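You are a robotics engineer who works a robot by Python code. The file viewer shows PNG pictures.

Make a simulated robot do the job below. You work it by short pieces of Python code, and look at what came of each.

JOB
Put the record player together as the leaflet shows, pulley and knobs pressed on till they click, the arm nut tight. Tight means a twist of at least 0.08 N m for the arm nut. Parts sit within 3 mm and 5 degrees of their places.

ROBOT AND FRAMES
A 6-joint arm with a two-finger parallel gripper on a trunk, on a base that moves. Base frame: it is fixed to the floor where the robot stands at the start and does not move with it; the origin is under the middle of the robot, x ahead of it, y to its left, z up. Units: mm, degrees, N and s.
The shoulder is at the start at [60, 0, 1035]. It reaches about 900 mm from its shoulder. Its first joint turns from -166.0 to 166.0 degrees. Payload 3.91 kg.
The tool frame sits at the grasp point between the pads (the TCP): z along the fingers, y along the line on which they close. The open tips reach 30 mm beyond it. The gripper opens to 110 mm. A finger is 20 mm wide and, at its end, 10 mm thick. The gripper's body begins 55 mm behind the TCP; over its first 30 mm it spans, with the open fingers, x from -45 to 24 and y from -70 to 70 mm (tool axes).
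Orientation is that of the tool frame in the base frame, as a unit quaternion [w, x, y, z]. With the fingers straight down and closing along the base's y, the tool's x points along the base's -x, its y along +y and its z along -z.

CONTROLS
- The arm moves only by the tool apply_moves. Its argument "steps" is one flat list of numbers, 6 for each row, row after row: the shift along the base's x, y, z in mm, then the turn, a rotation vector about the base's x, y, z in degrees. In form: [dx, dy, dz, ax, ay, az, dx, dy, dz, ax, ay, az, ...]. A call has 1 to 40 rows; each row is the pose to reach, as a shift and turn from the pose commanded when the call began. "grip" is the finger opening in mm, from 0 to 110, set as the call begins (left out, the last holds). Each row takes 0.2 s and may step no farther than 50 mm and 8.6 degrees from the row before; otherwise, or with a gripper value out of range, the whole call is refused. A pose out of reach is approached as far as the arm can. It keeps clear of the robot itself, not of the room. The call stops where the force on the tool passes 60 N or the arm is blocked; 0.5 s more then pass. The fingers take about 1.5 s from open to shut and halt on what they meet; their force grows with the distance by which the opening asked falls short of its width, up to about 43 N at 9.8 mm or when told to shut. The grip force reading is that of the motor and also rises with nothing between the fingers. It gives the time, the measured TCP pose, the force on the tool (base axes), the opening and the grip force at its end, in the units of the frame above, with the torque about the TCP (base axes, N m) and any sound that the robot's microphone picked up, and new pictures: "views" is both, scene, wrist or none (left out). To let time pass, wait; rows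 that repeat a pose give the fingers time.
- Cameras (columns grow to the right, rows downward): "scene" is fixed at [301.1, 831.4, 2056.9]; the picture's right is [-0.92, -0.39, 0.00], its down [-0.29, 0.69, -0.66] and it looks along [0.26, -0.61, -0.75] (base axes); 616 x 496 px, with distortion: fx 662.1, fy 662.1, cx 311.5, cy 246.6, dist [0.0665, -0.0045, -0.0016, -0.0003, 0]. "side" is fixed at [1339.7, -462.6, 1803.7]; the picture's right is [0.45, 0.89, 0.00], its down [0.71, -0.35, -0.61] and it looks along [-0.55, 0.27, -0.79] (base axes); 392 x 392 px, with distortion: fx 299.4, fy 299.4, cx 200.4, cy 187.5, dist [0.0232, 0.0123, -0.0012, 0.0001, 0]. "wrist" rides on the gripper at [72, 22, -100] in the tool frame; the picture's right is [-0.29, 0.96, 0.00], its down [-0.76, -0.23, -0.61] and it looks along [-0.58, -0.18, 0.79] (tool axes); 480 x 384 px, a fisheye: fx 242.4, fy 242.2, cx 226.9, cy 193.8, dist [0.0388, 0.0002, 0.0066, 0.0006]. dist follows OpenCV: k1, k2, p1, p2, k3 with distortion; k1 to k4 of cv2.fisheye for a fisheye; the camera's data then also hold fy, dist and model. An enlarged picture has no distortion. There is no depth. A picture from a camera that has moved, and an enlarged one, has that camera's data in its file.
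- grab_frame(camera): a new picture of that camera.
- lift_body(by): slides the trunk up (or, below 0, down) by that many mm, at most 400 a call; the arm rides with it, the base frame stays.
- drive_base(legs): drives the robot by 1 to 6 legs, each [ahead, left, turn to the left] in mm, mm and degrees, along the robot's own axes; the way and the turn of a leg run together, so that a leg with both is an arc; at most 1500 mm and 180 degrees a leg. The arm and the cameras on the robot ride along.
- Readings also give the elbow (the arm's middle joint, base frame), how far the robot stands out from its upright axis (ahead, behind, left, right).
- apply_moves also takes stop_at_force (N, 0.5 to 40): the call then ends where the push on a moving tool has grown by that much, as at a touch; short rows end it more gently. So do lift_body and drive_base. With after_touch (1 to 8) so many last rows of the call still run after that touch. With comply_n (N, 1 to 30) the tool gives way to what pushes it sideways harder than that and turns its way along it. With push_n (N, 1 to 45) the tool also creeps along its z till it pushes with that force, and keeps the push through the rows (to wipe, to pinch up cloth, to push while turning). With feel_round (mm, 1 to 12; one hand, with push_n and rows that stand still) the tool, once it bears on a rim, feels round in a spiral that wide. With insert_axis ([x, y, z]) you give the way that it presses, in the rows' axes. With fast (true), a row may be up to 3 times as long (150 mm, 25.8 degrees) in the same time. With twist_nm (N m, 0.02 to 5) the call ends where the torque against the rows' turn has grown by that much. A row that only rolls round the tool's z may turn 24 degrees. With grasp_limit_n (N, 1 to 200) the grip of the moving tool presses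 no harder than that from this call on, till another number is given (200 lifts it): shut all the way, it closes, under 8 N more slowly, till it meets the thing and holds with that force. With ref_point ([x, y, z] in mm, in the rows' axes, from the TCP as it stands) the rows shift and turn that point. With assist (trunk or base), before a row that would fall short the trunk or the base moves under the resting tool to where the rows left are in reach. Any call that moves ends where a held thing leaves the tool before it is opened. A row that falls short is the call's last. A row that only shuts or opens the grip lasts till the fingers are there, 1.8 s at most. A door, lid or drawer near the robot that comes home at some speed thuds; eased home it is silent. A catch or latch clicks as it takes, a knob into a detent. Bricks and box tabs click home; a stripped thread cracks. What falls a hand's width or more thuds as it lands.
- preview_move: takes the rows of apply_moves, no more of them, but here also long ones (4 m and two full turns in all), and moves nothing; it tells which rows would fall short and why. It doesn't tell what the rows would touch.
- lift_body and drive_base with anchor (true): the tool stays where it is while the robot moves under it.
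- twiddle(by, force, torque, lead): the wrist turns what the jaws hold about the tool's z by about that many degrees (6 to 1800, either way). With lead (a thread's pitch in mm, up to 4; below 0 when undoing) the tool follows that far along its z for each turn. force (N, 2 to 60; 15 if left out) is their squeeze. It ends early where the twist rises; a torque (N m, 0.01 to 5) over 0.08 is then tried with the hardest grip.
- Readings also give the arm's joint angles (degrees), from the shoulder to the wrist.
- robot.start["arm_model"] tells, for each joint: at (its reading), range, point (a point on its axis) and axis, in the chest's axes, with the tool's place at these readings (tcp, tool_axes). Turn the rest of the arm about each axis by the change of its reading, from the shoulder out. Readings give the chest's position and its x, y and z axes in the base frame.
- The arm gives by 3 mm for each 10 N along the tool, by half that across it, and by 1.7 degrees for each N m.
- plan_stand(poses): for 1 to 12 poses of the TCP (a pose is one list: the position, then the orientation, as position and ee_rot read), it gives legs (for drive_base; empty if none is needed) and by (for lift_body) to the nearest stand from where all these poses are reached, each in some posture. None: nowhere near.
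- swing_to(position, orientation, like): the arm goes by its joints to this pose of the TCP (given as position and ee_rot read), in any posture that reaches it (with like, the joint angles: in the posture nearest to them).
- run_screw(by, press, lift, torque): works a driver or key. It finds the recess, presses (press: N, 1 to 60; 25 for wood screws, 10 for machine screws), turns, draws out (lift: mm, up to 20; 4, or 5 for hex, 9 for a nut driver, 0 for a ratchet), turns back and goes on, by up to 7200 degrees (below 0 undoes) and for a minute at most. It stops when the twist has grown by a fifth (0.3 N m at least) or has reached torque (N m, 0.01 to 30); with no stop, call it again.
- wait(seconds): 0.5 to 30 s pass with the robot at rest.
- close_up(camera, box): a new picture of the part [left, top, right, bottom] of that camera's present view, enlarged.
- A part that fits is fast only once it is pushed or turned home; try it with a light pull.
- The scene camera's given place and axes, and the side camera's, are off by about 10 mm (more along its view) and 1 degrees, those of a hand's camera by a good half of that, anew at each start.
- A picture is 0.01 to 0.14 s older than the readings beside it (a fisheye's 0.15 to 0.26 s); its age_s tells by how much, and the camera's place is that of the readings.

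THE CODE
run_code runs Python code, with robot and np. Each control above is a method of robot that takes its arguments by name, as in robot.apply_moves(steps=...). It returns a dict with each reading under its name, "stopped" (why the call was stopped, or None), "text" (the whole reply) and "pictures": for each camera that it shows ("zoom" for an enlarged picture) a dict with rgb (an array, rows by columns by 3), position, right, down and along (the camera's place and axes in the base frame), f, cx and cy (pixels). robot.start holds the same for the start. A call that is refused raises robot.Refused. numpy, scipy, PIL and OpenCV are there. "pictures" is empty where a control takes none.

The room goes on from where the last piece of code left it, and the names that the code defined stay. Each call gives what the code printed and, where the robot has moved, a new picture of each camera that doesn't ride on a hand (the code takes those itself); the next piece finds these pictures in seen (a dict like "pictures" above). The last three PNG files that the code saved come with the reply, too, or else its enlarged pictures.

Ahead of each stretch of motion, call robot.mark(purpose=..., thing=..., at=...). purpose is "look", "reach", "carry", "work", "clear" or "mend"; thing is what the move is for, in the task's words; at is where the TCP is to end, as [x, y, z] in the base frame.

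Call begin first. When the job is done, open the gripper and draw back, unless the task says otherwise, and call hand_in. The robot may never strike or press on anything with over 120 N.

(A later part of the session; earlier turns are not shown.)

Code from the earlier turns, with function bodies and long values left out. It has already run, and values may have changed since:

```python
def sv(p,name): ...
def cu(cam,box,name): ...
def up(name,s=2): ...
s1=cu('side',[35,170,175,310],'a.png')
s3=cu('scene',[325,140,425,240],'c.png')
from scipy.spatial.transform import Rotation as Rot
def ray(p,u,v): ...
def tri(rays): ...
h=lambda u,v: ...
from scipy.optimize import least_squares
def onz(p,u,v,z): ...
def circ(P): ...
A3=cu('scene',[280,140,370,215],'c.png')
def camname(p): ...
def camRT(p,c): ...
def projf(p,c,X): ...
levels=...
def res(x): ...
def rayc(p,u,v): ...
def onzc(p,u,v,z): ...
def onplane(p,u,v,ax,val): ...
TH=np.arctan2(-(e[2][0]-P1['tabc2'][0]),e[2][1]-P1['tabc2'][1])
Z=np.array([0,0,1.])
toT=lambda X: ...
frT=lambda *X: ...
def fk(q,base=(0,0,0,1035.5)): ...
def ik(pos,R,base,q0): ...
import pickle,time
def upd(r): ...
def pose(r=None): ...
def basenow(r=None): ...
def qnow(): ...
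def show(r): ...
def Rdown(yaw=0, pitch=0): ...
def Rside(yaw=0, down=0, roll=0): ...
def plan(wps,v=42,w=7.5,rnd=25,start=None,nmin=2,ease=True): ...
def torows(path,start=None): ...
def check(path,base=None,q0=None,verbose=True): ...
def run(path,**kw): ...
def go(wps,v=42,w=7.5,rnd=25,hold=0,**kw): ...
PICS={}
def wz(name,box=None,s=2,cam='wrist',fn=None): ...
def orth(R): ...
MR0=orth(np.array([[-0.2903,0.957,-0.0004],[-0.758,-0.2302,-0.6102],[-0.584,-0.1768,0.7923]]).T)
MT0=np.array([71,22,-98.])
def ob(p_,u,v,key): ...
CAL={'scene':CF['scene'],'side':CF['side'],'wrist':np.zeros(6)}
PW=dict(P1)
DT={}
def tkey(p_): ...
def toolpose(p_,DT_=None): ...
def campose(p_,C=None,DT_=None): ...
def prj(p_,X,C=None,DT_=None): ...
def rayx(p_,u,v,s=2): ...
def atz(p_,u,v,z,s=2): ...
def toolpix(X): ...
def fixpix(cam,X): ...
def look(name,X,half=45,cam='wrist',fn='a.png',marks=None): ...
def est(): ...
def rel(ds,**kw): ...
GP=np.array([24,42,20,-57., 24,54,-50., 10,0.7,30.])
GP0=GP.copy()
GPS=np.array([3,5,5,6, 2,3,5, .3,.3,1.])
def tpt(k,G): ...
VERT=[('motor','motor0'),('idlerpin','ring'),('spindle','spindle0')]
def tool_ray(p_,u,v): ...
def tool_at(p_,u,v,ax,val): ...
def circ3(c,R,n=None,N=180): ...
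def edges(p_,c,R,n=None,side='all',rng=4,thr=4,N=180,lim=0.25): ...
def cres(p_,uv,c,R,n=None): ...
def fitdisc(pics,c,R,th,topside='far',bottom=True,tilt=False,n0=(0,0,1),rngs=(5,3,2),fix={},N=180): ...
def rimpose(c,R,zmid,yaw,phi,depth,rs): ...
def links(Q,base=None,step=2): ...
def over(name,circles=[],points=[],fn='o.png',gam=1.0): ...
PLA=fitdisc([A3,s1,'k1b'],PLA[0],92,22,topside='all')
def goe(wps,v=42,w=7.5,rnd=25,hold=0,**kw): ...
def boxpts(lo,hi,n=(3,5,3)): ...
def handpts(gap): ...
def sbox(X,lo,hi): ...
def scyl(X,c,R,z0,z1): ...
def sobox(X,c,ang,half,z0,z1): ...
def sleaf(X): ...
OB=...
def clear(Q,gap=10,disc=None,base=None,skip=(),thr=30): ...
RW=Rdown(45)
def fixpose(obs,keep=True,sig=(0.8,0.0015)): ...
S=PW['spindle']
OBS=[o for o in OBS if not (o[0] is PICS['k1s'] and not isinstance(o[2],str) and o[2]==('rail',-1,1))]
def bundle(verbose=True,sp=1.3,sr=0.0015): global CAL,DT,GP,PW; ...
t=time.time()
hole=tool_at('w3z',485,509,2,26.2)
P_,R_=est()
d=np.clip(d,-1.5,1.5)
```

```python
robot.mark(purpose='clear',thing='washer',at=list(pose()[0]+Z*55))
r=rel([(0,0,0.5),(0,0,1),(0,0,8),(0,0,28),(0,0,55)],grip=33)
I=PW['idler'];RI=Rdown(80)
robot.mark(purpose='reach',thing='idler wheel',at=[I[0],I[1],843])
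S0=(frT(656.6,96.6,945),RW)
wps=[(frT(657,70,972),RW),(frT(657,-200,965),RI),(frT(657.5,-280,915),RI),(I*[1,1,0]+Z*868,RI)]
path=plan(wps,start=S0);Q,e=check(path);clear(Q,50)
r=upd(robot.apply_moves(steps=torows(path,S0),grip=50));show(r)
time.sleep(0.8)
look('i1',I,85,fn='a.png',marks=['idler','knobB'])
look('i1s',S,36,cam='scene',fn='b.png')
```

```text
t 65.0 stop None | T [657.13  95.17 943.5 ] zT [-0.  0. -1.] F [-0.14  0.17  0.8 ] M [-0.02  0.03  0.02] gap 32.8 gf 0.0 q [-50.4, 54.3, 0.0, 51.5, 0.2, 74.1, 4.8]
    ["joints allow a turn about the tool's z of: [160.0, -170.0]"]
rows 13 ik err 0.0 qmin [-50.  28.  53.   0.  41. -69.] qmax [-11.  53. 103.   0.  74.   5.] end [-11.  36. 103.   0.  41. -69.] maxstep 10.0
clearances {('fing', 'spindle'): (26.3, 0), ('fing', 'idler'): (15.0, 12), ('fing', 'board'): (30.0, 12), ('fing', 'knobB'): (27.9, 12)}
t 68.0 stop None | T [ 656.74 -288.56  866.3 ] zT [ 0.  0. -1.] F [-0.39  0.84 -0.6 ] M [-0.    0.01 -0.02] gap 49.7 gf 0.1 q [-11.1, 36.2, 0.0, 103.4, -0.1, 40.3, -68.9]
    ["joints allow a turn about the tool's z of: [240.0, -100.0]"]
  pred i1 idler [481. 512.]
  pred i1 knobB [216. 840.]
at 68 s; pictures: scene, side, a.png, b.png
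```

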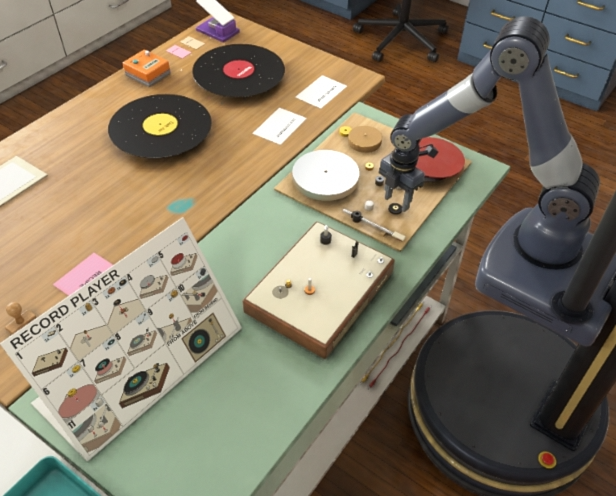

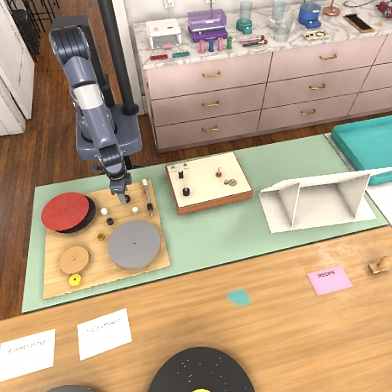

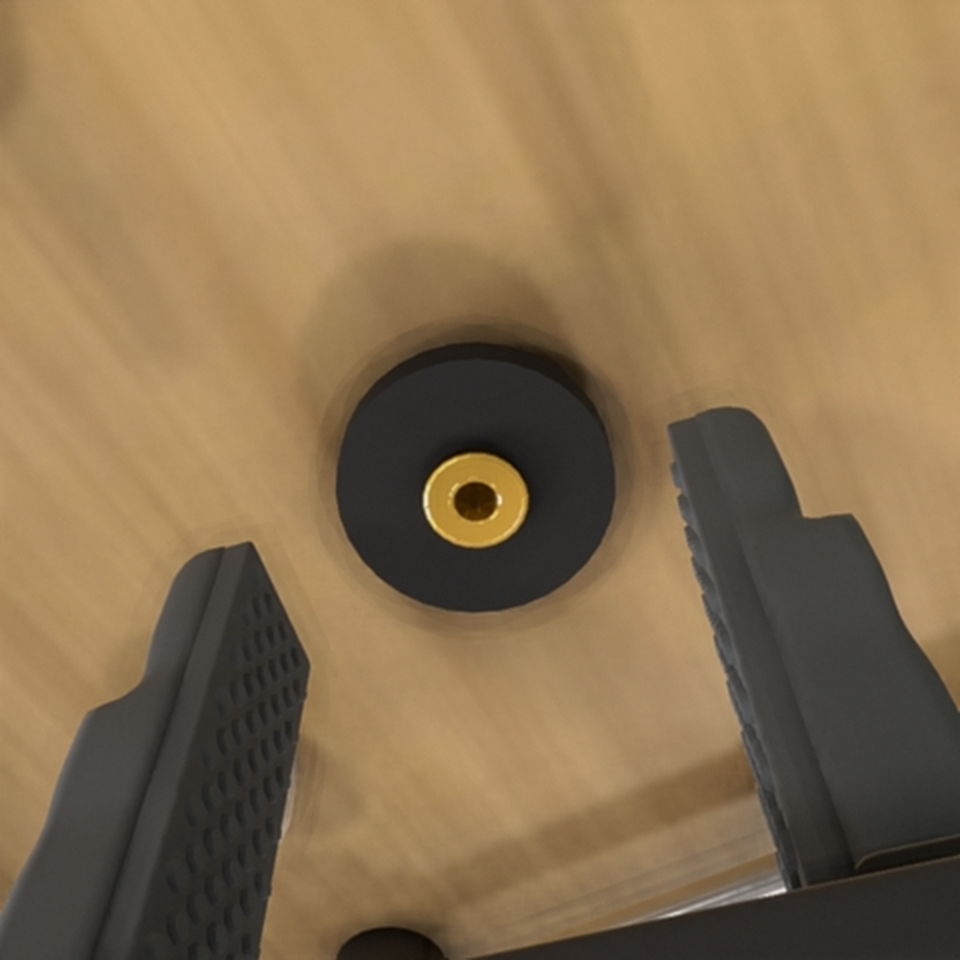

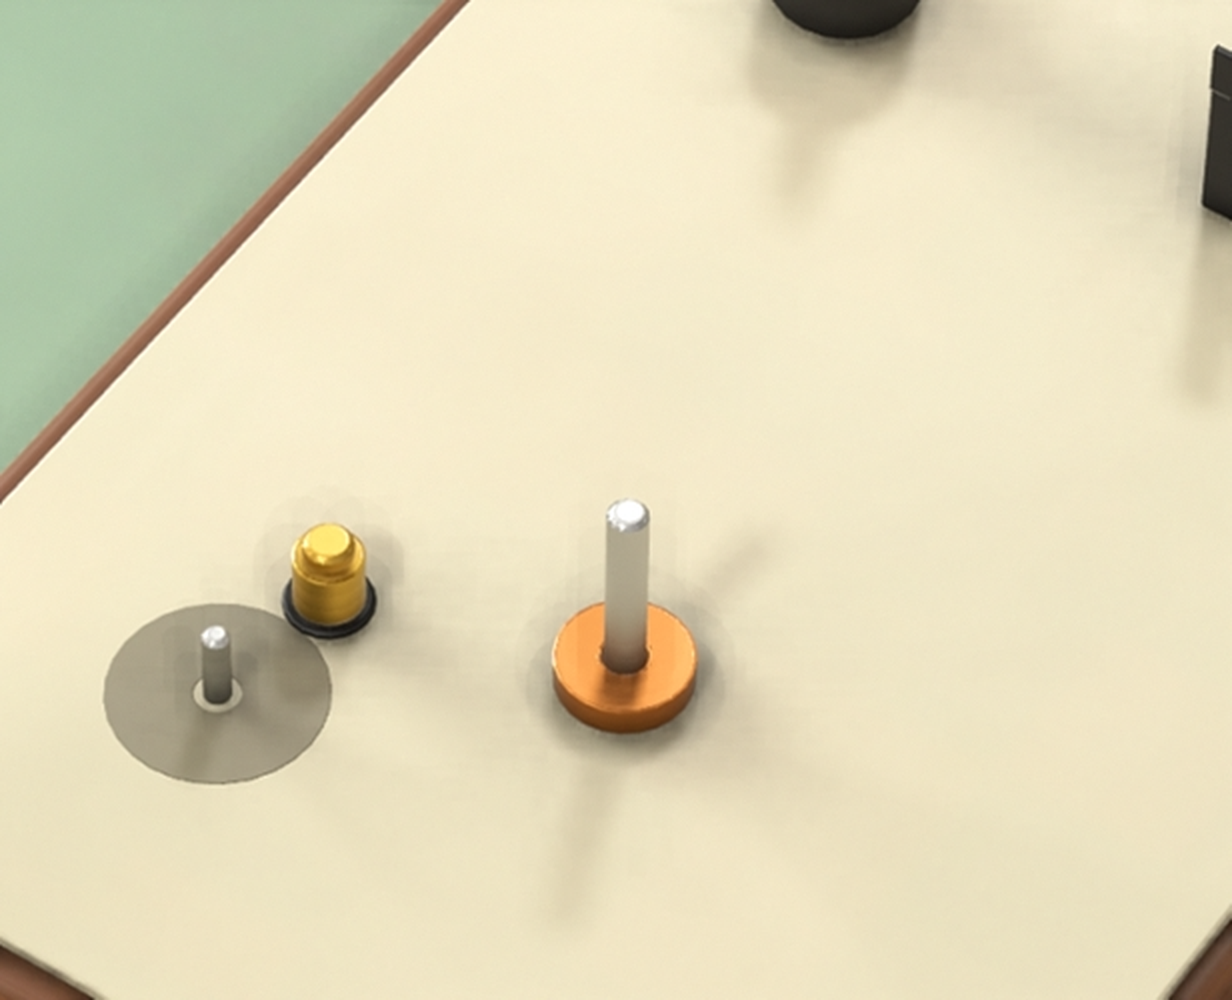

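```python
fixpose([('i1',476,500,'idler')],sig=(1.3,.0015))
print(toT(est()[0]))
r=rel([(0,0,-z) for z in (4,10,16,21,24,25.5)],stop_at_force=3)
if not r['stopped']:
    r=rel([(0,0,0)],grip=0,grasp_limit_n=25)
    time.sleep(0.4)
    look('i2',I,60,fn='a.png',marks=['idler'])
    X=PW['idlerpin'];robot.mark(purpose='carry',thing='idler wheel',at=[X[0],X[1],892])
    S0=(I*[1,1,0]+Z*842.5,RI)
    wps=[(S0[0]+Z*70,RI),(frT(665,-130,970),RI),(frT(708,125,965),RI),(X*[1,1,0]+Z*932,RI)]
    path=plan(wps,start=S0);Q,e=check(path);clear(Q,38,skip=('idler',))
    r=upd(robot.apply_moves(steps=torows(path,S0)));show(r)
    time.sleep(0.8)
    look('i3',X*.7+S*.3,90,fn='b.png',marks=['idlerpin','pultop','spindle','ring'])
    look('i3t',X,24,cam='side',fn='c.png')
```

```text
fix [0.09 1.6  0.59] [ 0. -0.  0.] res [0. 0.]
[ 656.82 -286.95  866.89]
t 69.7 stop None | T [ 655.54 -286.36  843.1 ] zT [ 0. -0. -1.] F [-0.51 -0.01  0.2 ] M [0.01 0.01 0.  ] gap 49.7 gf 0.1 q [-11.2, 39.5, 0.0, 103.5, -0.2, 36.9, -68.9]
    ["joints allow a turn about the tool's z of: [240.0, -100.0]"]
t 70.9 stop None | T [ 655.85 -285.88  843.4 ] zT [-0. -0. -1.] F [-0.96 -0.31  0.8 ] M [ 0.01  0.02 -0.01] gap 36.4 gf 25.2 q [-11.4, 39.6, 0.0, 103.3, -0.4, 37.2, -68.6]
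    ['mean force: [0.07, 0.15, 0.45]', "joints allow a turn about the tool's z of: [240.0, -100.0]"]
  pred i2 idler [482. 500.]
rows 15 ik err 0.0 qmin [-49.  30.  24.   0.  39. -69.] qmax [-11.  70. 103.   0.  87. -31.] end [-49.  70.  24.   0.  86. -31.] maxstep 12.0
clearances {('fing', 'table'): (24.0, 0), ('fing', 'board'): (17.0, 0), ('fing', 'knobB'): (29.5, 0), ('fing', 'post'): (26.3, 8)}
t 74.4 stop None | T [711.98 142.57 931.1 ] zT [-0. -0. -1.] F [-0.5  -0.52 -0.3 ] M [-0.01  0.01  0.01] gap 36.4 gf 25.4 q [-49.3, 69.7, 0.0, 24.0, -0.1, 86.5, -31.0]
    ["joints allow a turn about the tool's z of: [200.0, -140.0]"]
  pred i3 idlerpin [410. 643.]
  pred i3 pultop [352. 488.]
  pred i3 spindle [677. 217.]
  pred i3 ring [409. 603.]
at 74 s; pictures: scene, side, a.png, b.png, c.png
```

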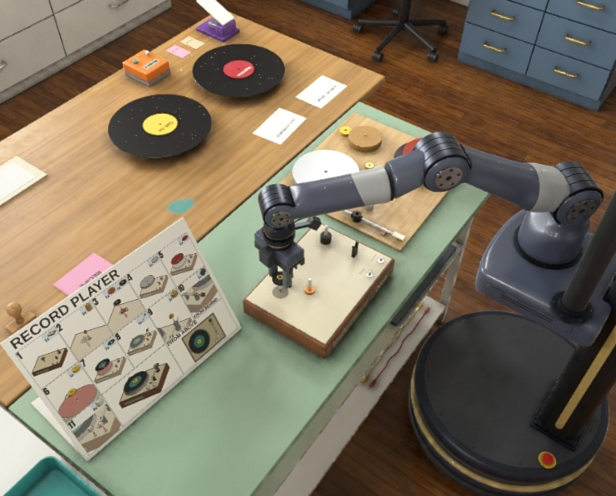

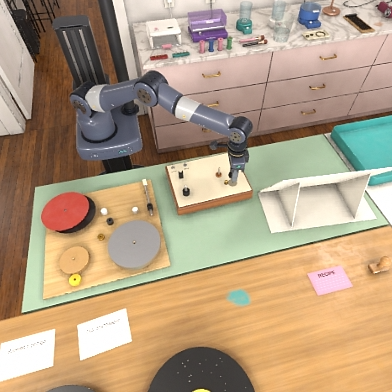

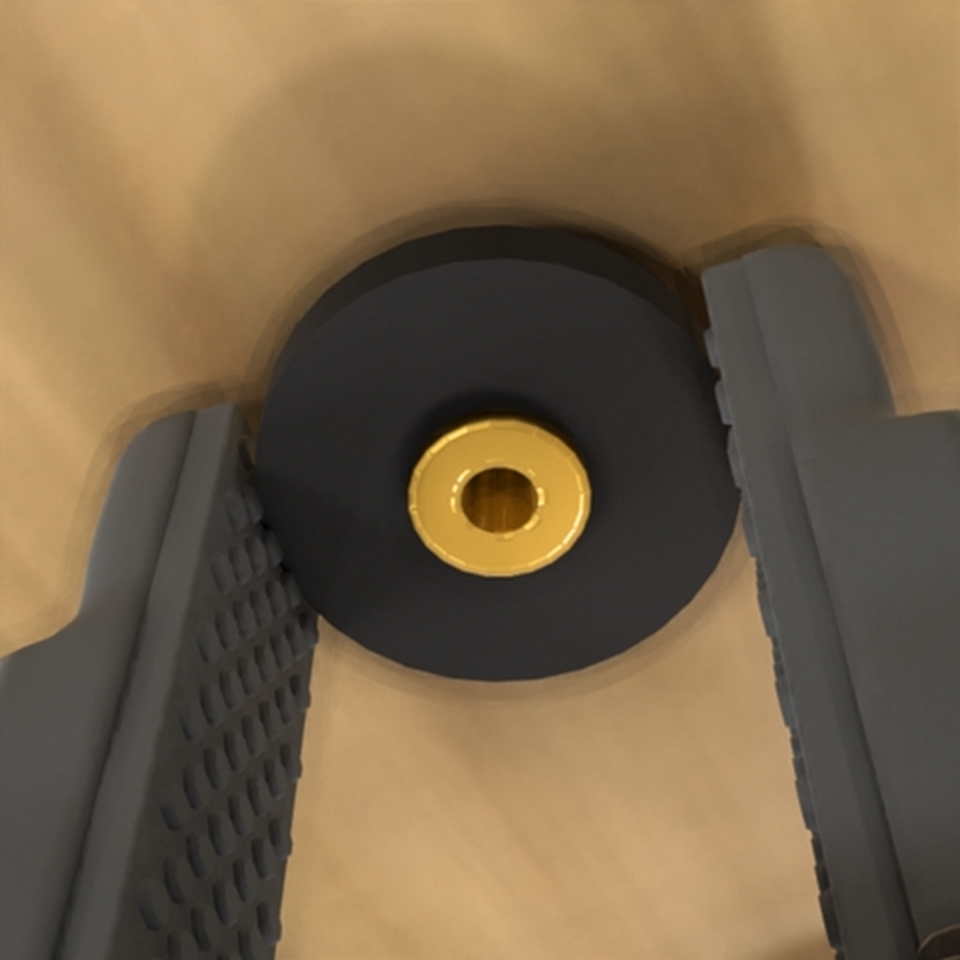

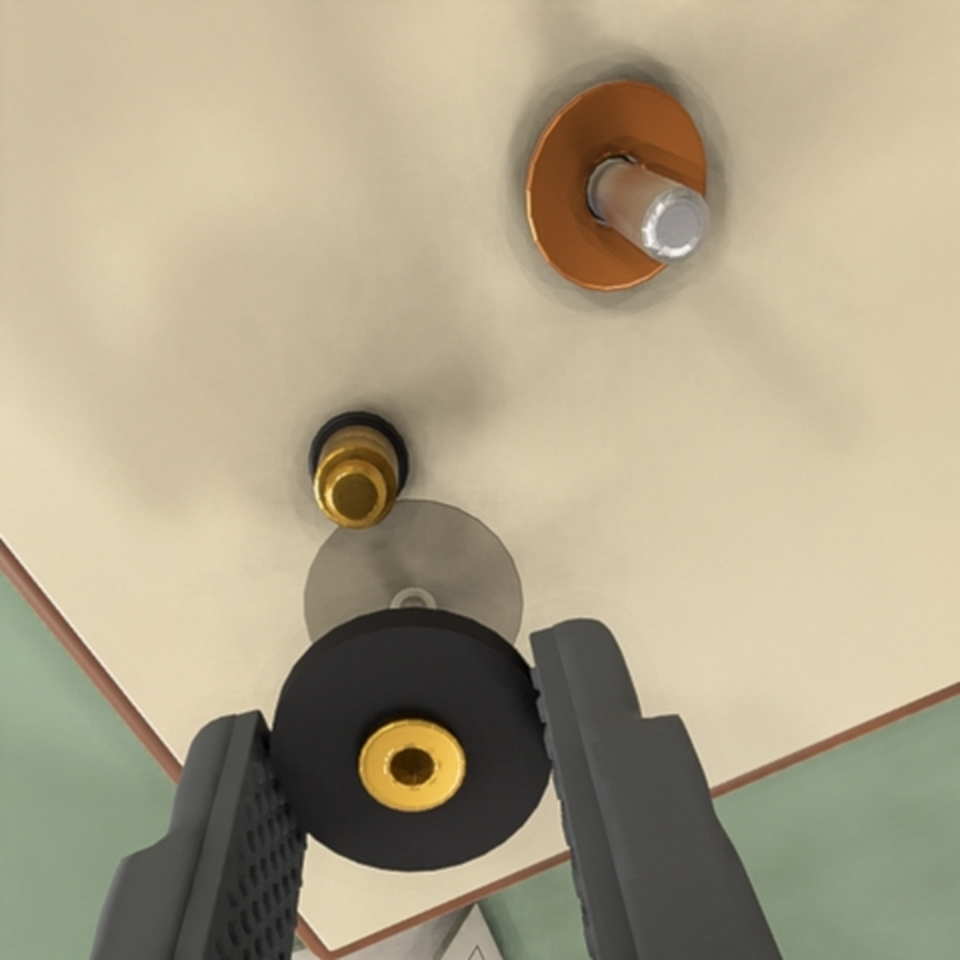

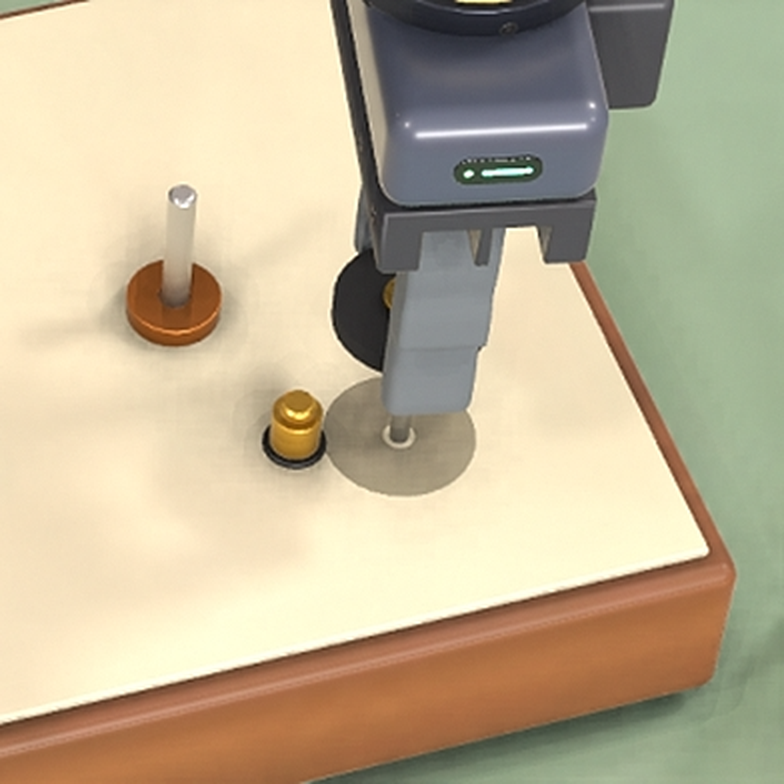

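```python
fixpose([('i3',676,226,'spindle'),('i3',355,495,'pultop'),('i3',413,609,'ring'),('i3t',383,271,('rail',1,-1)),('i3t',586,260,('rail',-1,-1))],sig=(1.5,.0015))
print(tool_at('i3',412,766,1,0),tool_at('i3',412,766,2,20.2),tool_at('i2',499,500,2,20.2))
hole=tool_at('i3',412,766,2,20.2)
P_,R_=est();d=toT(X-(P_+R_@(hole+[0,0,15.3])));print(toT(P_),d)
cm=toT(X)-toT(P_+0);print('cmd-est',toT(X*[1,1,0]+Z*932-P_))
dd=d-0.7*toT(X*[1,1,0]+Z*932-P_)
r=rel([(dd[0]*f,dd[1]*f,(dd[2]+3)*g_) for f,g_ in ((.4,.15),(.9,.5),(1,.8),(1,.95),(1,1))])
time.sleep(0.8)
look('i4',X*.7+S*.3,100,fn='a.png',marks=['idlerpin','pultop','spindle','ring'])
look('i4t',X,24,cam='side',fn='b.png')
look('i4s',X,36,cam='scene',fn='c.png')
```

```text
fix [-0.07 -0.71 -0.08] [-0.17 -0.02  0.03] res [ 0.3 -0.1 -0.1 -0.1 -0.2 -0.1 -0.5 -0.  -0.1  0. ]
[ 0.24  0.   20.66] [ 0.51  0.08 20.2 ] [ 0.42  0.05 20.2 ]
[711.91 141.87 931.02] [  0.45   1.04 -22.7 ]
cmd-est [0.24 0.29 0.98]
t 76.0 stop None | T [712.24 142.32 911.9 ] zT [-0. -0. -1.] F [-0.25 -0.26 -0.3 ] M [-0.01 -0.01  0.  ] gap 36.4 gf 24.7 q [-49.3, 71.0, 0.0, 24.7, -0.1, 84.4, -31.0]
    ["joints allow a turn about the tool's z of: [200.0, -140.0]"]
  pred i4 idlerpin [407. 629.]
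  pred i4 pultop [350. 482.]
  pred i4 spindle [684. 221.]
  pred i4 ring [407. 587.]
at 76 s; pictures: scene, side, a.png, b.png, c.png
```

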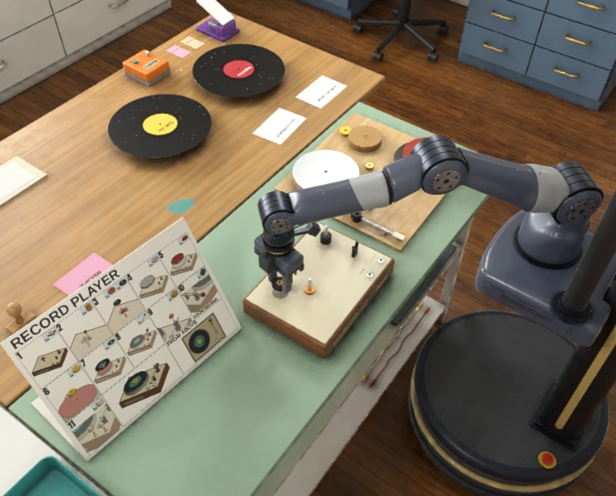

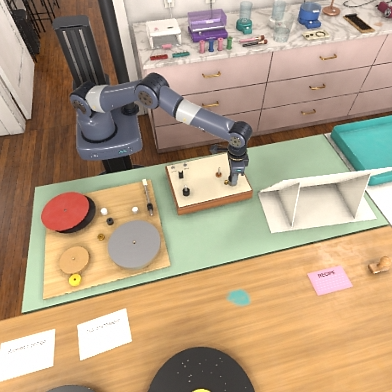

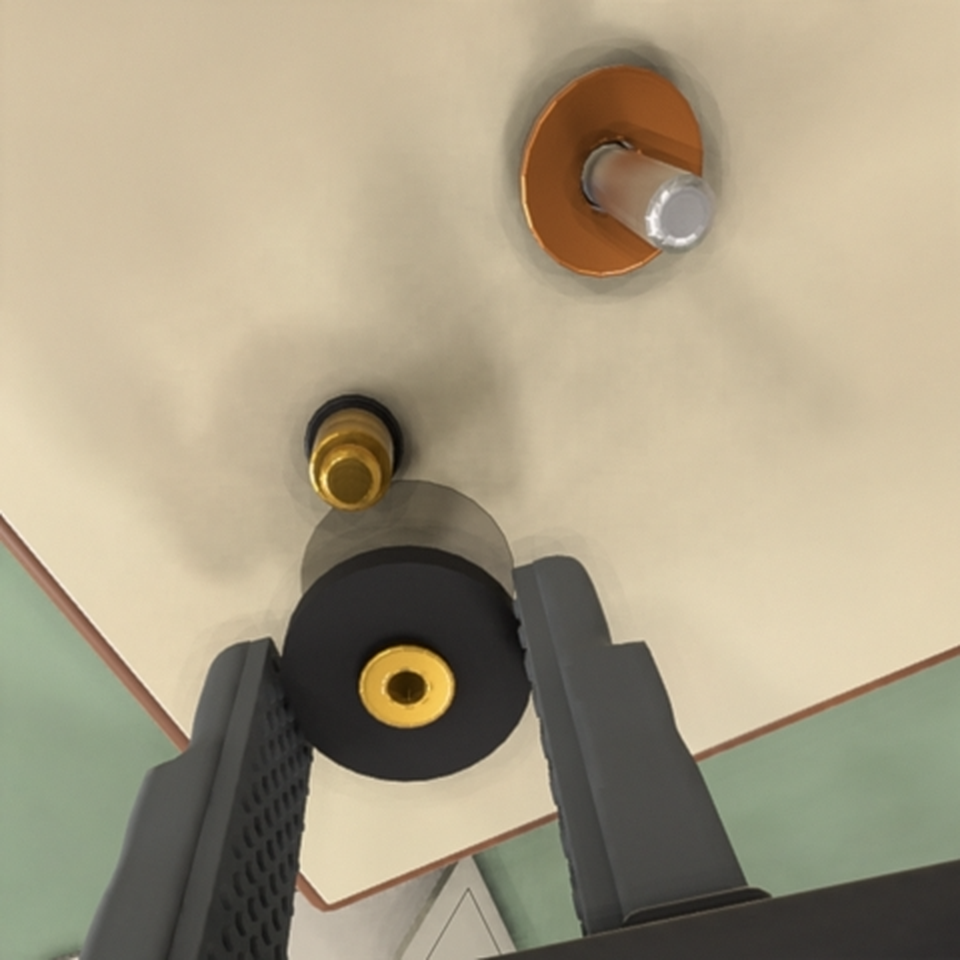

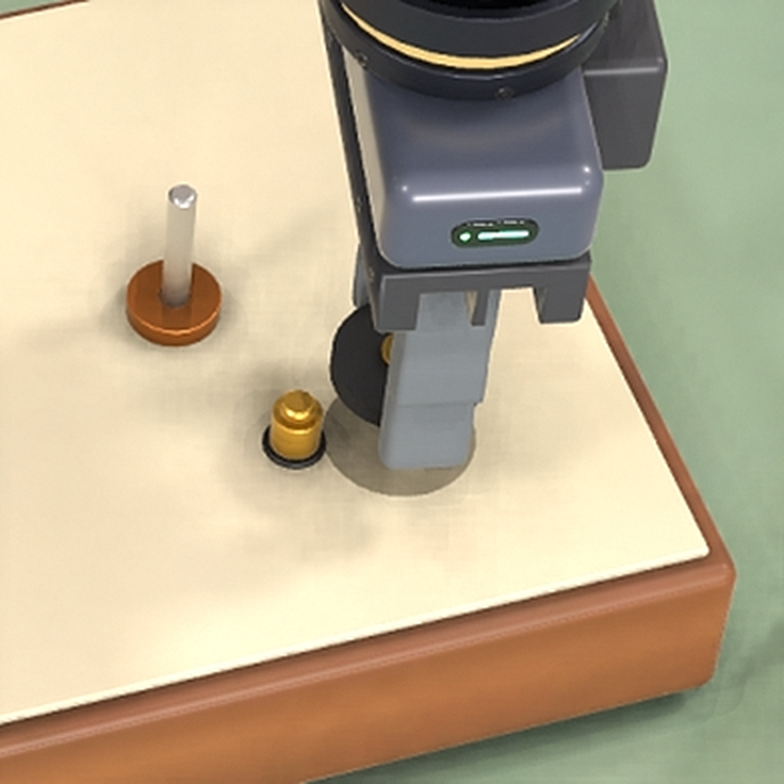

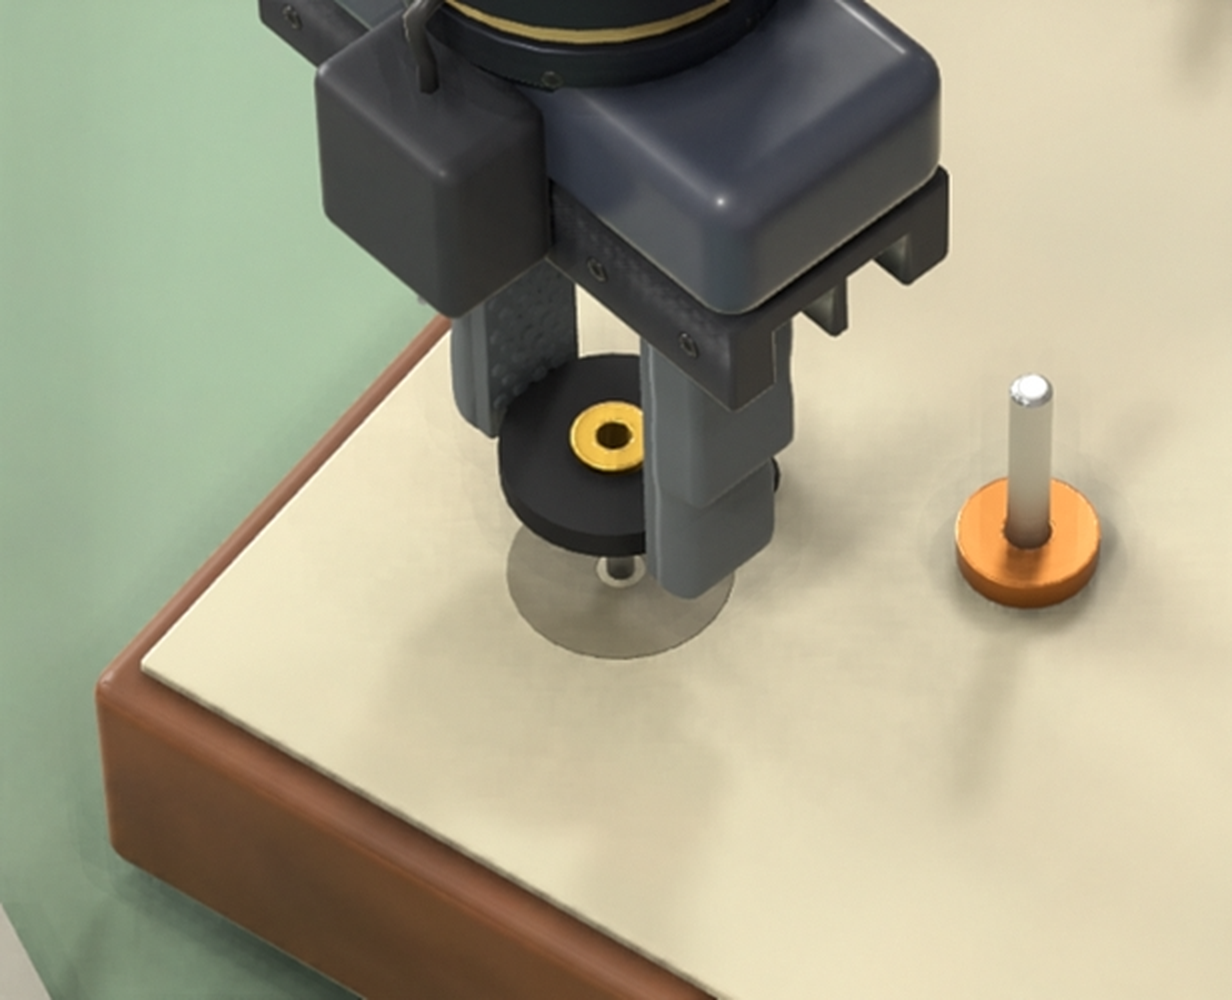

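```python
fixpose([('i4',684,214,'spindle'),('i4',349,479,'pultop'),('i4t',381,331,('rail',1,-1)),('i4t',582,320,('rail',-1,-1)),('i4s',687,344,('so',-1,1)),('i4s',597,268,('si',-1,1)),('i4s',292,17,('so',-1,-1))],sig=(1.5,.0015))
P_,R_=est();d=toT(X-(P_+R_@(hole+[0,0,15.3])));print(toT(P_),d,'hub by scene',toT(atz('i4s',614,435,P_[2]-20.2)),toT(X))
d=np.clip(d,-1,1)
r=rel([(d[0],d[1],-z) for z in (0.5,2,3.5,5,7,9.5,12,14.5,16.5,18,19,20,21,22)],stop_at_force=4)
```

```text
fix [0.48 0.44 0.33] [-0.03  0.28  0.01] res [ 0.2 -0.1  0.2 -0.2 -0.6 -0.2 -0.3 -0.2  0.1  0.1 -0.2  0.1 -0.1  0.1]
[712.71 142.76 912.23] [-0.17  0.06 -3.9 ] hub by scene [712.67 142.26 892.03] [712.15 142.15 872.83]
t 79.5 stop stopped in row 14: the force on the tool changed by as much as was asked; the commanded pose now lies on the row's line, as far along as the tool got | T [713.22 142.95 892.  ] zT [-0.   -0.01 -1.  ] F [-1.74  0.95  0.4 ] M [0.01 0.04 0.01] gap 36.4 gf 24.7 q [-49.3, 72.2, 0.0, 25.8, -0.1, 82.2, -31.0]
    ["joints allow a turn about the tool's z of: [200.0, -140.0]", "stopped in row 14: the force on the tool changed by as much as was asked; the commanded pose now lies on the row's line, as far along as the tool got"]
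at 79 s; pictures: scene, side
```

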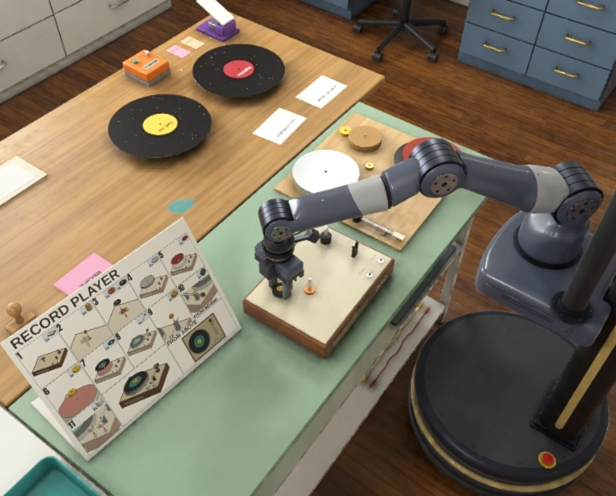

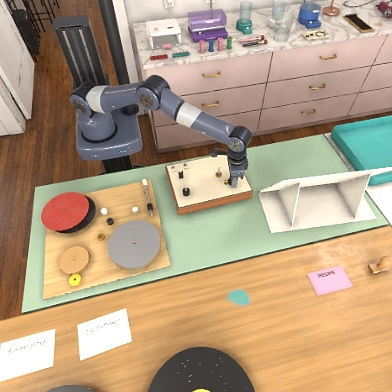

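```python
robot.mark(purpose='clear',thing='idler wheel',at=list(pose()[0]+Z*90))
r=rel([(0,0,0.5),(0,0,1),(0,0,8),(0,0,30),(0,0,60),(0,0,80),(0,0,88)],grip=50)
time.sleep(.5)
look('i5s',X,36,cam='scene',fn='a.png')
bundle()
PLA=fitdisc([A3,s1,'k1b','k2s','k2b'],PLA[0],92,22,topside='all')
print('board',[PW[k][2].round(2) for k in levels[0]],'table',PW['tabc1'][2],PW['tabc2'][2])
pl=look('pl0',PLA[0],14,cam='side',fn='b.png')
OB['idler']=lambda X:scyl(X,(712.2,142.2),19,858,873)
def platpose(phi,depth,lift,yaw=-90,half=11.3):
    d=frT(np.cos(np.radians(yaw)),np.sin(np.radians(yaw)),0);R_=Rside(yaw,phi)
    C=PLA[0]-Z*22-d*91.5+Z*lift
    return C+R_[:,1]*half-R_[:,2]*(30-depth),R_,d
GPp,RP,dP=platpose(10.5,10,10);print(toT(GPp),'rail corner',toT(GPp+RP@[0,-55,-55]))
b0=basenow()
for vs in (-30,30,90):
    b=frT(217,vs,0);base=(b[0],b[1],b0[2],b0[3])
    q,e=ik(GPp,RP,base,np.array([0,75,50,85,-90,35.]));print(vs,'pick',q.round(),e.round(1));clear([q],50,base=base)
    for yw in (-88,-78):
        Rp=Rside(yw,0);Pp=S*[1,1,0]+Z*879-Rp[:,2]*112
        q2,e=ik(Pp,Rp,base,q);print('   place',yw,q2.round(),e.round(1));clear([q2],22,base=base)
```

```text
t 81.6 stop None | T [713.57 141.39 980.1 ] zT [ 0. -0. -1.] F [-0.31 -0.48  0.  ] M [-0.01 -0.02  0.03] gap 50.2 gf 0.1 q [-49.3, 68.1, 0.0, 18.9, -0.2, 92.8, -31.1]
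    ["joints allow a turn about the tool's z of: [200.0, -140.0]"]
rms 0.65 {'scene': ([3.0, -4.3, 5.3], [-0.6, 0.78, 0.59]), 'side': ([-0.7, 1.7, -2.4], [-0.08, -0.03, 0.11]), 'wrist': ([0.9, -0.7, -1.8], [-0.48, 0.41, -0.01])} GP [ 23.41  45.85  25.12 -63.83  22.58  55.06 -55.03   9.59   0.87  29.79]
outliers [('side', ('pad', -1, -1, 45.9), [-1.5, 0.6])]
DT [([-0.5, -0.7, 0.0], [0.12, 0.07, -0.02]), ([-0.0, 0.1, -0.5], [0.02, -0.02, 0.02]), ([-0.3, -0.7, -0.3], [-0.06, 0.09, -0.03]), ([0.2, 0.4, -0.3], [0.0, 0.0, 0.01]), ([1.2, -1.5, 0.2], [-0.34, -0.12, 0.03]), ([1.1, -0.1, 0.4], [-0.0, -0.0, -0.0]), ([-0.0, 0.6, 0.4], [0.07, -0.0, 0.02]), ([0.1, 1.4, 0.5], [0.0, -0.0, 0.0]), ([-0.1, -1.0, 0.1], [-0.07, -0.01, -0.02]), ([0.3, 0.3, 0.2], [-0.02, 0.15, -0.02])]
disc c [ 874.22 -272.58  843.37] R 91.83 th 21.86 n [0.0, 0.0, 1.0] npts [180, 180, 92, 80, 88, 72, 59, 12, 1, 17] med 0.13
board [np.float64(807.27), np.float64(807.36), np.float64(807.42), np.float64(807.6)] table 799.7454217446808 799.7622116840749
[ 874.22 -163.47  846.12] rail corner [874.22 -99.37 802.07]
-30 pick [ -7.  82.  46. 102. -89.  39.] 0.0
clearances {('rail', 'table'): (1.1, 0), ('body', 'table'): (5.6, 0), ('fing', 'table'): (5.2, 0), ('fing', 'board'): (-1.8, 0), ('fing', 'platter'): (5.9, 0), ('wrist', 'table'): (22.8, 0)}
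   place -88 [ -51.   76.   60.  128. -115.   56.] 27.0
clearances {('rail', 'table'): (25.0, 0), ('body', 'table'): (27.3, 0), ('fing', 'plinth'): (-5.8, 0)}
   place -78 [ -55.   75.   64.  125. -115.   58.] 3.5
clearances {('rail', 'table'): (23.3, 0), ('body', 'table'): (23.6, 0), ('fing', 'plinth'): (-0.7, 0), ('fore', 'table'): (28.0, 0)}
30 pick [ -1.  81.  48.  99. -84.  39.] 0.0
clearances {('rail', 'table'): (1.1, 0), ('body', 'table'): (5.6, 0), ('fing', 'table'): (5.2, 0), ('fing', 'board'): (-1.8, 0), ('fing', 'platter'): (5.9, 0), ('wrist', 'table'): (22.8, 0)}
   place -88 [ -46.   75.   66.  127. -115.   59.] 4.9
clearances {('rail', 'table'): (23.4, 0), ('body', 'table'): (23.8, 0), ('fing', 'plinth'): (-1.1, 0), ('fore', 'table'): (28.9, 0)}
   place -78 [ -50.   72.   75.  123. -110.   63.] 0.0
clearances {('rail', 'table'): (23.0, 0), ('body', 'table'): (23.0, 0), ('fing', 'plinth'): (-0.0, 0), ('fore', 'table'): (25.9, 0)}
90 pick [  5.  82.  47.  95. -80.  38.] 0.0
clearances {('rail', 'table'): (1.1, 0), ('body', 'table'): (5.6, 0), ('fing', 'table'): (5.2, 0), ('fing', 'board'): (-1.8, 0), ('fing', 'platter'): (5.9, 0), ('wrist', 'table'): (22.8, 0)}
   place -88 [ -41.   72.   75.  124. -110.   63.] 0.0
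clearances {('rail', 'table'): (23.0, 0), ('body', 'table'): (23.0, 0), ('fing', 'plinth'): (-0.0, 0), ('fore', 'table'): (25.9, 0)}
   place -78 [ -45.   69.   85.  120. -104.   68.] 0.0
clearances {('rail', 'table'): (23.0, 0), ('body', 'table'): (23.0, 0), ('fing', 'plinth'): (-0.0, 0), ('fore', 'table'): (25.9, 0)}
at 82 s; pictures: scene, side, a.png, b.png
```

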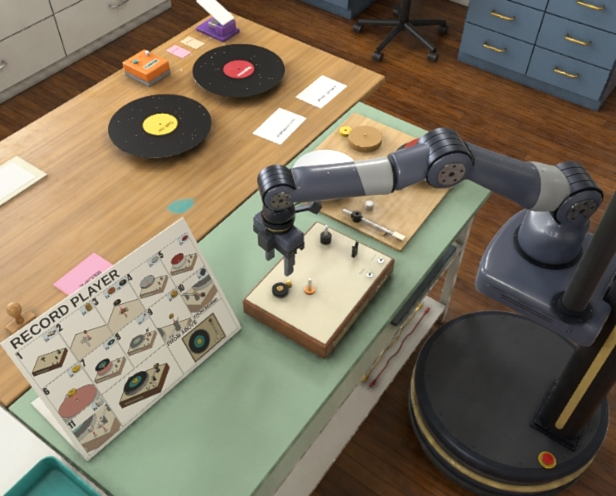

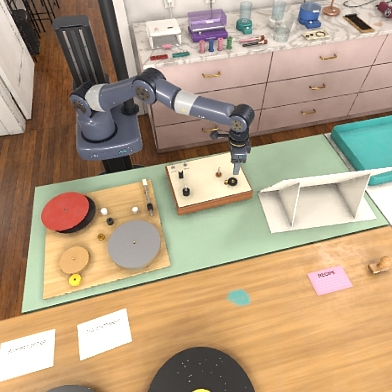

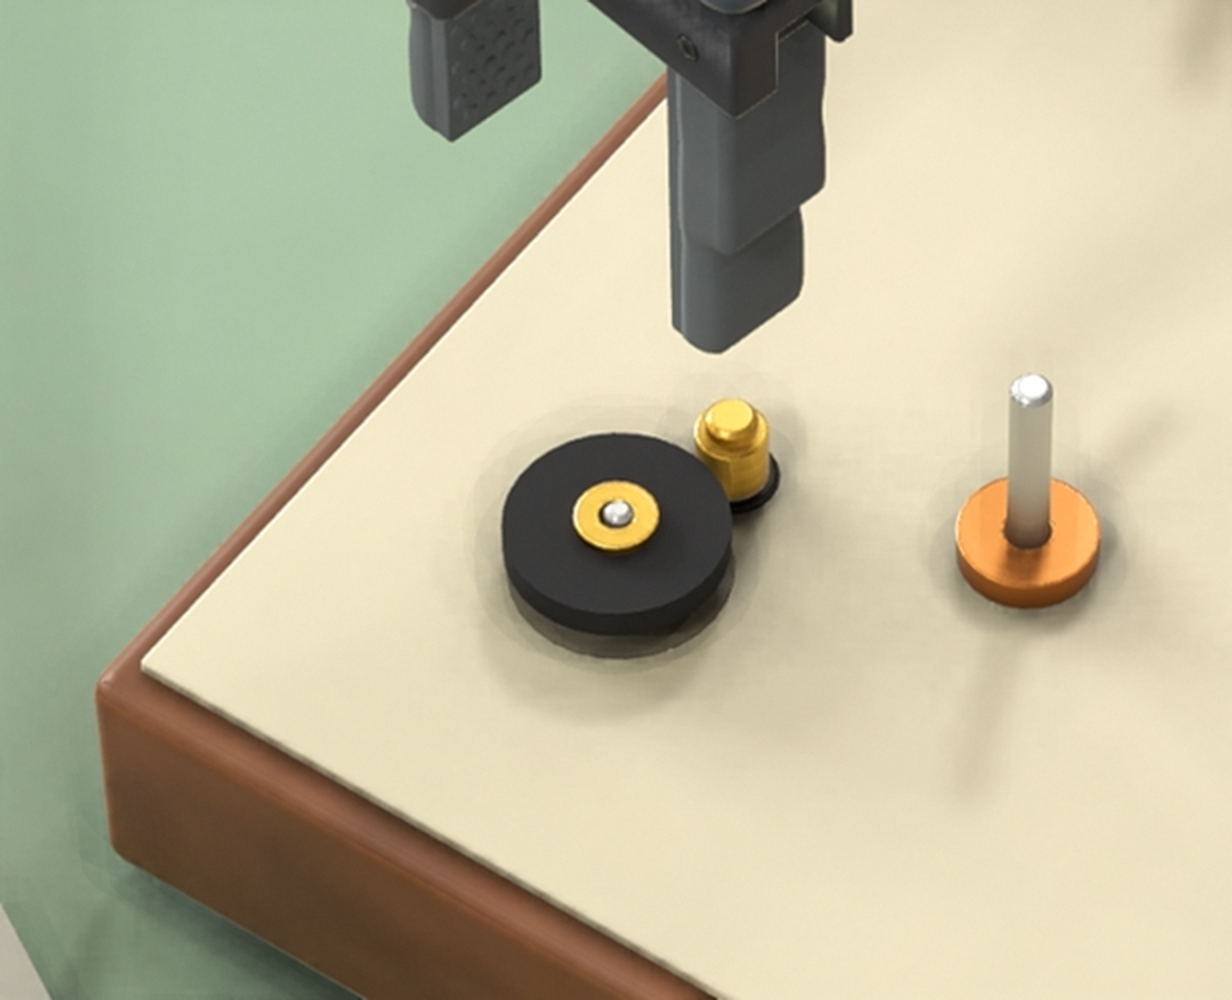

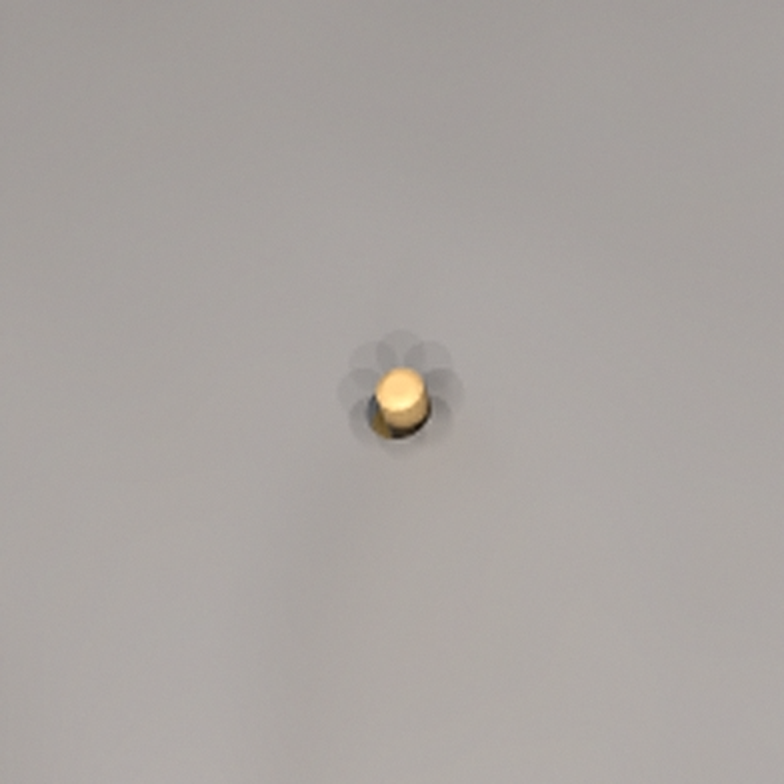

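```python
b=frT(217,105,0);base2=(b[0],b[1],b0[2],b0[3])
GPp,RP,dP=platpose(11.5,10,9);print(toT(GPp),'rail corner',toT(GPp+RP@[0,-55,-55]))
P_,R_=pose()
qa,e=ik(P_,R_,base2,np.array([0,20,90,0,70,-76.]));print(qa.round(),e)
HV=GPp-dP*38+Z*55
qb,e=ik(HV,RP,base2,np.array([5,70,50,95,-80,38.]));print(qb.round(),e)
Q=np.linspace(qa,qb,21);links(Q,base2,2);clear(Q,45,base=base2,thr=60)
for vs in np.linspace(-360,105,5):
    b=frT(217,vs,0);bb=(b[0],b[1],b0[2],b0[3]);q,e=ik(P_,R_,bb,qnow());print(q.round(),round(e,1))
print(toT([b0[0],b0[1],0]),b0[2]-np.degrees(TH))
```

```text
[ 874.22 -163.73  845.43] rail corner [874.22 -98.87 802.5 ]
[ -5.  29.  88.  -0.  62. -75.] 2.310587088536184e-13
[  3.  74.  51.  98. -81.  35.] 4.448740297524376e-13
[ -5.  29.  88.  -0.  62. -75.] tcp [714. 141. 980.] wrist [ 713.  142. 1185.] elbow [ 429.  118. 1366.] cam [ 679.   74. 1080.]
[ -4.  34.  84.  10.  48. -64.] tcp [784. 166. 971.] wrist [ 736.  137. 1168.] elbow [ 455.  118. 1353.] cam [ 710.  100. 1047.]
[ -3.  38.  81.  19.  34. -53.] tcp [853. 176. 973.] wrist [ 758.  133. 1149.] elbow [ 479.  117. 1338.] cam [ 748.  126. 1020.]
[ -3.  43.  77.  29.  19. -42.] tcp [916. 166. 981.] wrist [ 779.  127. 1128.] elbow [ 503.  115. 1322.] cam [ 794.  148. 1002.]
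[ -2.  47.  73.  39.   5. -31.] tcp [966. 137. 990.] wrist [ 798.  121. 1106.] elbow [ 525.  113. 1303.] cam [843. 159. 991.]
[ -1.  52.  70.  49.  -9. -20.] tcp [1000.   92.  995.] wrist [ 816.  114. 1082.] elbow [ 545.  110. 1283.] cam [892. 156. 986.]
[ -0.  56.  66.  59. -24.  -9.] tcp [1013.   37.  992.] wrist [ 831.  107. 1056.] elbow [ 564.  106. 1261.] cam [935. 135. 984.]
[  0.  61.  62.  68. -38.   2.] tcp [1005.  -20.  980.] wrist [ 845.   99. 1029.] elbow [ 581.  102. 1238.] cam [965.  99. 981.]
[  1.  65.  59.  78. -52.  13.] tcp [976. -70. 958.] wrist [ 857.   92. 1001.] elbow [ 595.   98. 1213.] cam [978.  54. 974.]
[  2.  70.  55.  88. -67.  24.] tcp [ 930. -107.  931.] wrist [867.  83. 971.] elbow [ 608.   93. 1188.] cam [971.   7. 960.]
[  3.  74.  51.  98. -81.  35.] tcp [ 874. -126.  900.] wrist [874.  75. 941.] elbow [ 619.   88. 1161.] cam [946. -32. 942.]
[  3.  74.  51.  98. -81.  35.] tcp [ 874. -126.  900.] wrist [874.  75. 941.] elbow [ 619.   88. 1161.] cam [946. -32. 942.]
clearances {('fing', 'leaflet'): (14.9, 5), ('rail', 'leaflet'): (15.4, 6), ('box', 'leaflet'): (32.0, 4), ('body', 'leaflet'): (21.5, 6), ('wrist', 'leaflet'): (44.7, 5), ('cam', 'leaflet'): (40.2, 10), ('fing', 'platter'): (34.6, 20), ('rail', 'table'): (56.5, 20), ('fing', 'board'): (58.4, 20)}
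[-49.  68.  18.  -0.  93. -31.] 0.0
[-42.  50.  53.  -0.  77. -39.] 0.0
[-32.  40.  71.  -0.  69. -48.] 0.0
[-20.  33.  83.  -0.  64. -61.] 0.0
[ -5.  29.  88.  -0.  62. -75.] 0.0
[ 216.4  -360.31    0.  ] -0.17401502446326766
at 82 s; pictures: none, as the robot has not moved
```

```python
PA=frT(720,10,1000);RA=Rdown(20)
qa,e=ik(PA,RA,base2,np.array([10,20,90,0,70,-30.]));print(qa.round(),e)
Q=np.linspace(qa,qb,21);links(Q,base2,4);clear(Q,45,base=base2,thr=70)
path=plan([(PA,RA)]);Q,e=check(path)
robot.mark(purpose='reach',thing='platter',at=list(GPp))
r=run(path,grip=45)
r=upd(robot.drive_base(legs=[[-1.0,465,0]],anchor=True));show(r);print(toT([*basenow()[:2],0]),basenow()[2]-np.degrees(TH),basenow()[3])
```

```text
[ 12.  30.  83.   0.  67. -32.] 4.1306815147490203e-13
[ 12.  30.  83.   0.  67. -32.] tcp [ 720.   10. 1000.] wrist [ 720.   10. 1205.] elbow [ 430.   72. 1365.] cam [ 645.    6. 1100.]
[ 10.  39.  77.  20.  37. -19.] tcp [866.  41. 988.] wrist [ 764.   17. 1164.] elbow [ 479.   68. 1337.] cam [ 755.   58. 1042.]
[ 8. 48. 70. 39.  8. -5.] tcp [ 972.   20. 1002.] wrist [ 803.   27. 1117.] elbow [ 524.   69. 1302.] cam [ 867.   85. 1021.]
[  6.  57.  64.  59. -22.   8.] tcp [1010.  -45. 1000.] wrist [ 835.   41. 1063.] elbow [ 563.   72. 1260.] cam [ 951.   65. 1013.]
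[  5.  66.  58.  78. -51.  21.] tcp [ 970. -110.  962.] wrist [ 859.   57. 1004.] elbow [ 595.   79. 1213.] cam [979.  12. 989.]
[  3.  74.  51.  98. -81.  35.] tcp [ 874. -126.  900.] wrist [874.  75. 941.] elbow [ 619.   88. 1161.] cam [946. -32. 942.]
[  3.  74.  51.  98. -81.  35.] tcp [ 874. -126.  900.] wrist [874.  75. 941.] elbow [ 619.   88. 1161.] cam [946. -32. 942.]
clearances {('fing', 'post'): (59.0, 0), ('fing', 'platter'): (34.6, 20), ('rail', 'table'): (56.5, 20), ('body', 'table'): (61.5, 20), ('box', 'plinth'): (63.6, 20), ('fing', 'table'): (61.6, 20), ('fing', 'board'): (58.4, 20)}
rows 10 ik err 0.0 qmin [-49.  49.  20.  -0.  79. -29.] qmax [-40.  67.  52.   0.  92.  20.] end [-40.  49.  52.   0.  79.  20.] maxstep 6.0
t 83.9 stop None | T [718.33  12.33 999.9 ] zT [-0.  0. -1.] F [-0.34  0.13 -0.1 ] M [-0.01 -0.    0.03] gap 45.1 gf 0.0 q [-40.3, 48.5, 0.0, 52.3, 0.2, 79.1, 20.3]
    ["joints allow a turn about the tool's z of: [150.0, -190.0]"]
t 93.8 stop None | T [ 721.27   17.58 1000.6 ] zT [-0.  0. -1.] F [ 0.38  0.6  -0.2 ] M [-0.01 -0.01  0.01] gap 45.1 gf 0.0 q [11.6, 29.6, 0.0, 83.6, 0.2, 66.8, -31.8]
[218.9 111.7   0. ] -0.4740150244632684 1035.2
at 94 s; pictures: scene, side
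```

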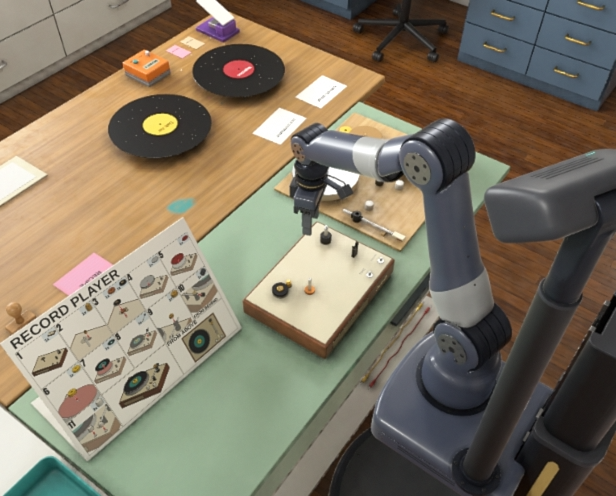

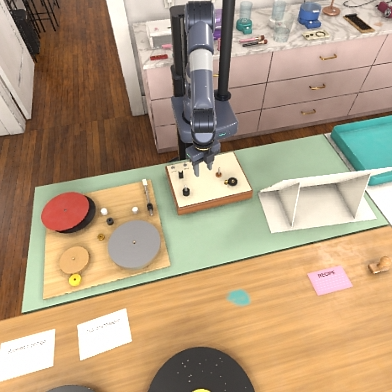

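```python
def quat(R_):
    x,y,z,w=Rot.from_matrix(R_).as_quat();return [float(w),float(x),float(y),float(z)]
def swing(P_,R_,q0):
    q,e=ik(P_,R_,basenow(),np.array(q0,float));assert e<1
    r=upd(robot.swing_to(position=[float(a) for a in P_],orientation=quat(R_),like=[float(a) for a in (q[0],q[1],0,q[2],q[3],q[4],q[5])]));show(r);return r
HV=GPp-dP*38+Z*75
r=swing(HV,RP,qb)
time.sleep(.8)
wz('l1',fn='a.png')
```

```text
t 97.9 stop None | T [ 874.69 -124.75  920.7 ] zT [-0.   -0.98 -0.2 ] F [-0.09 -0.53  0.2 ] M [-0.   -0.03 -0.03] gap 45.1 gf 0.1 q [3.0, 71.7, 0.0, 52.8, 97.7, -80.8, 33.6]
at 98 s; pictures: scene, side, a.png
```

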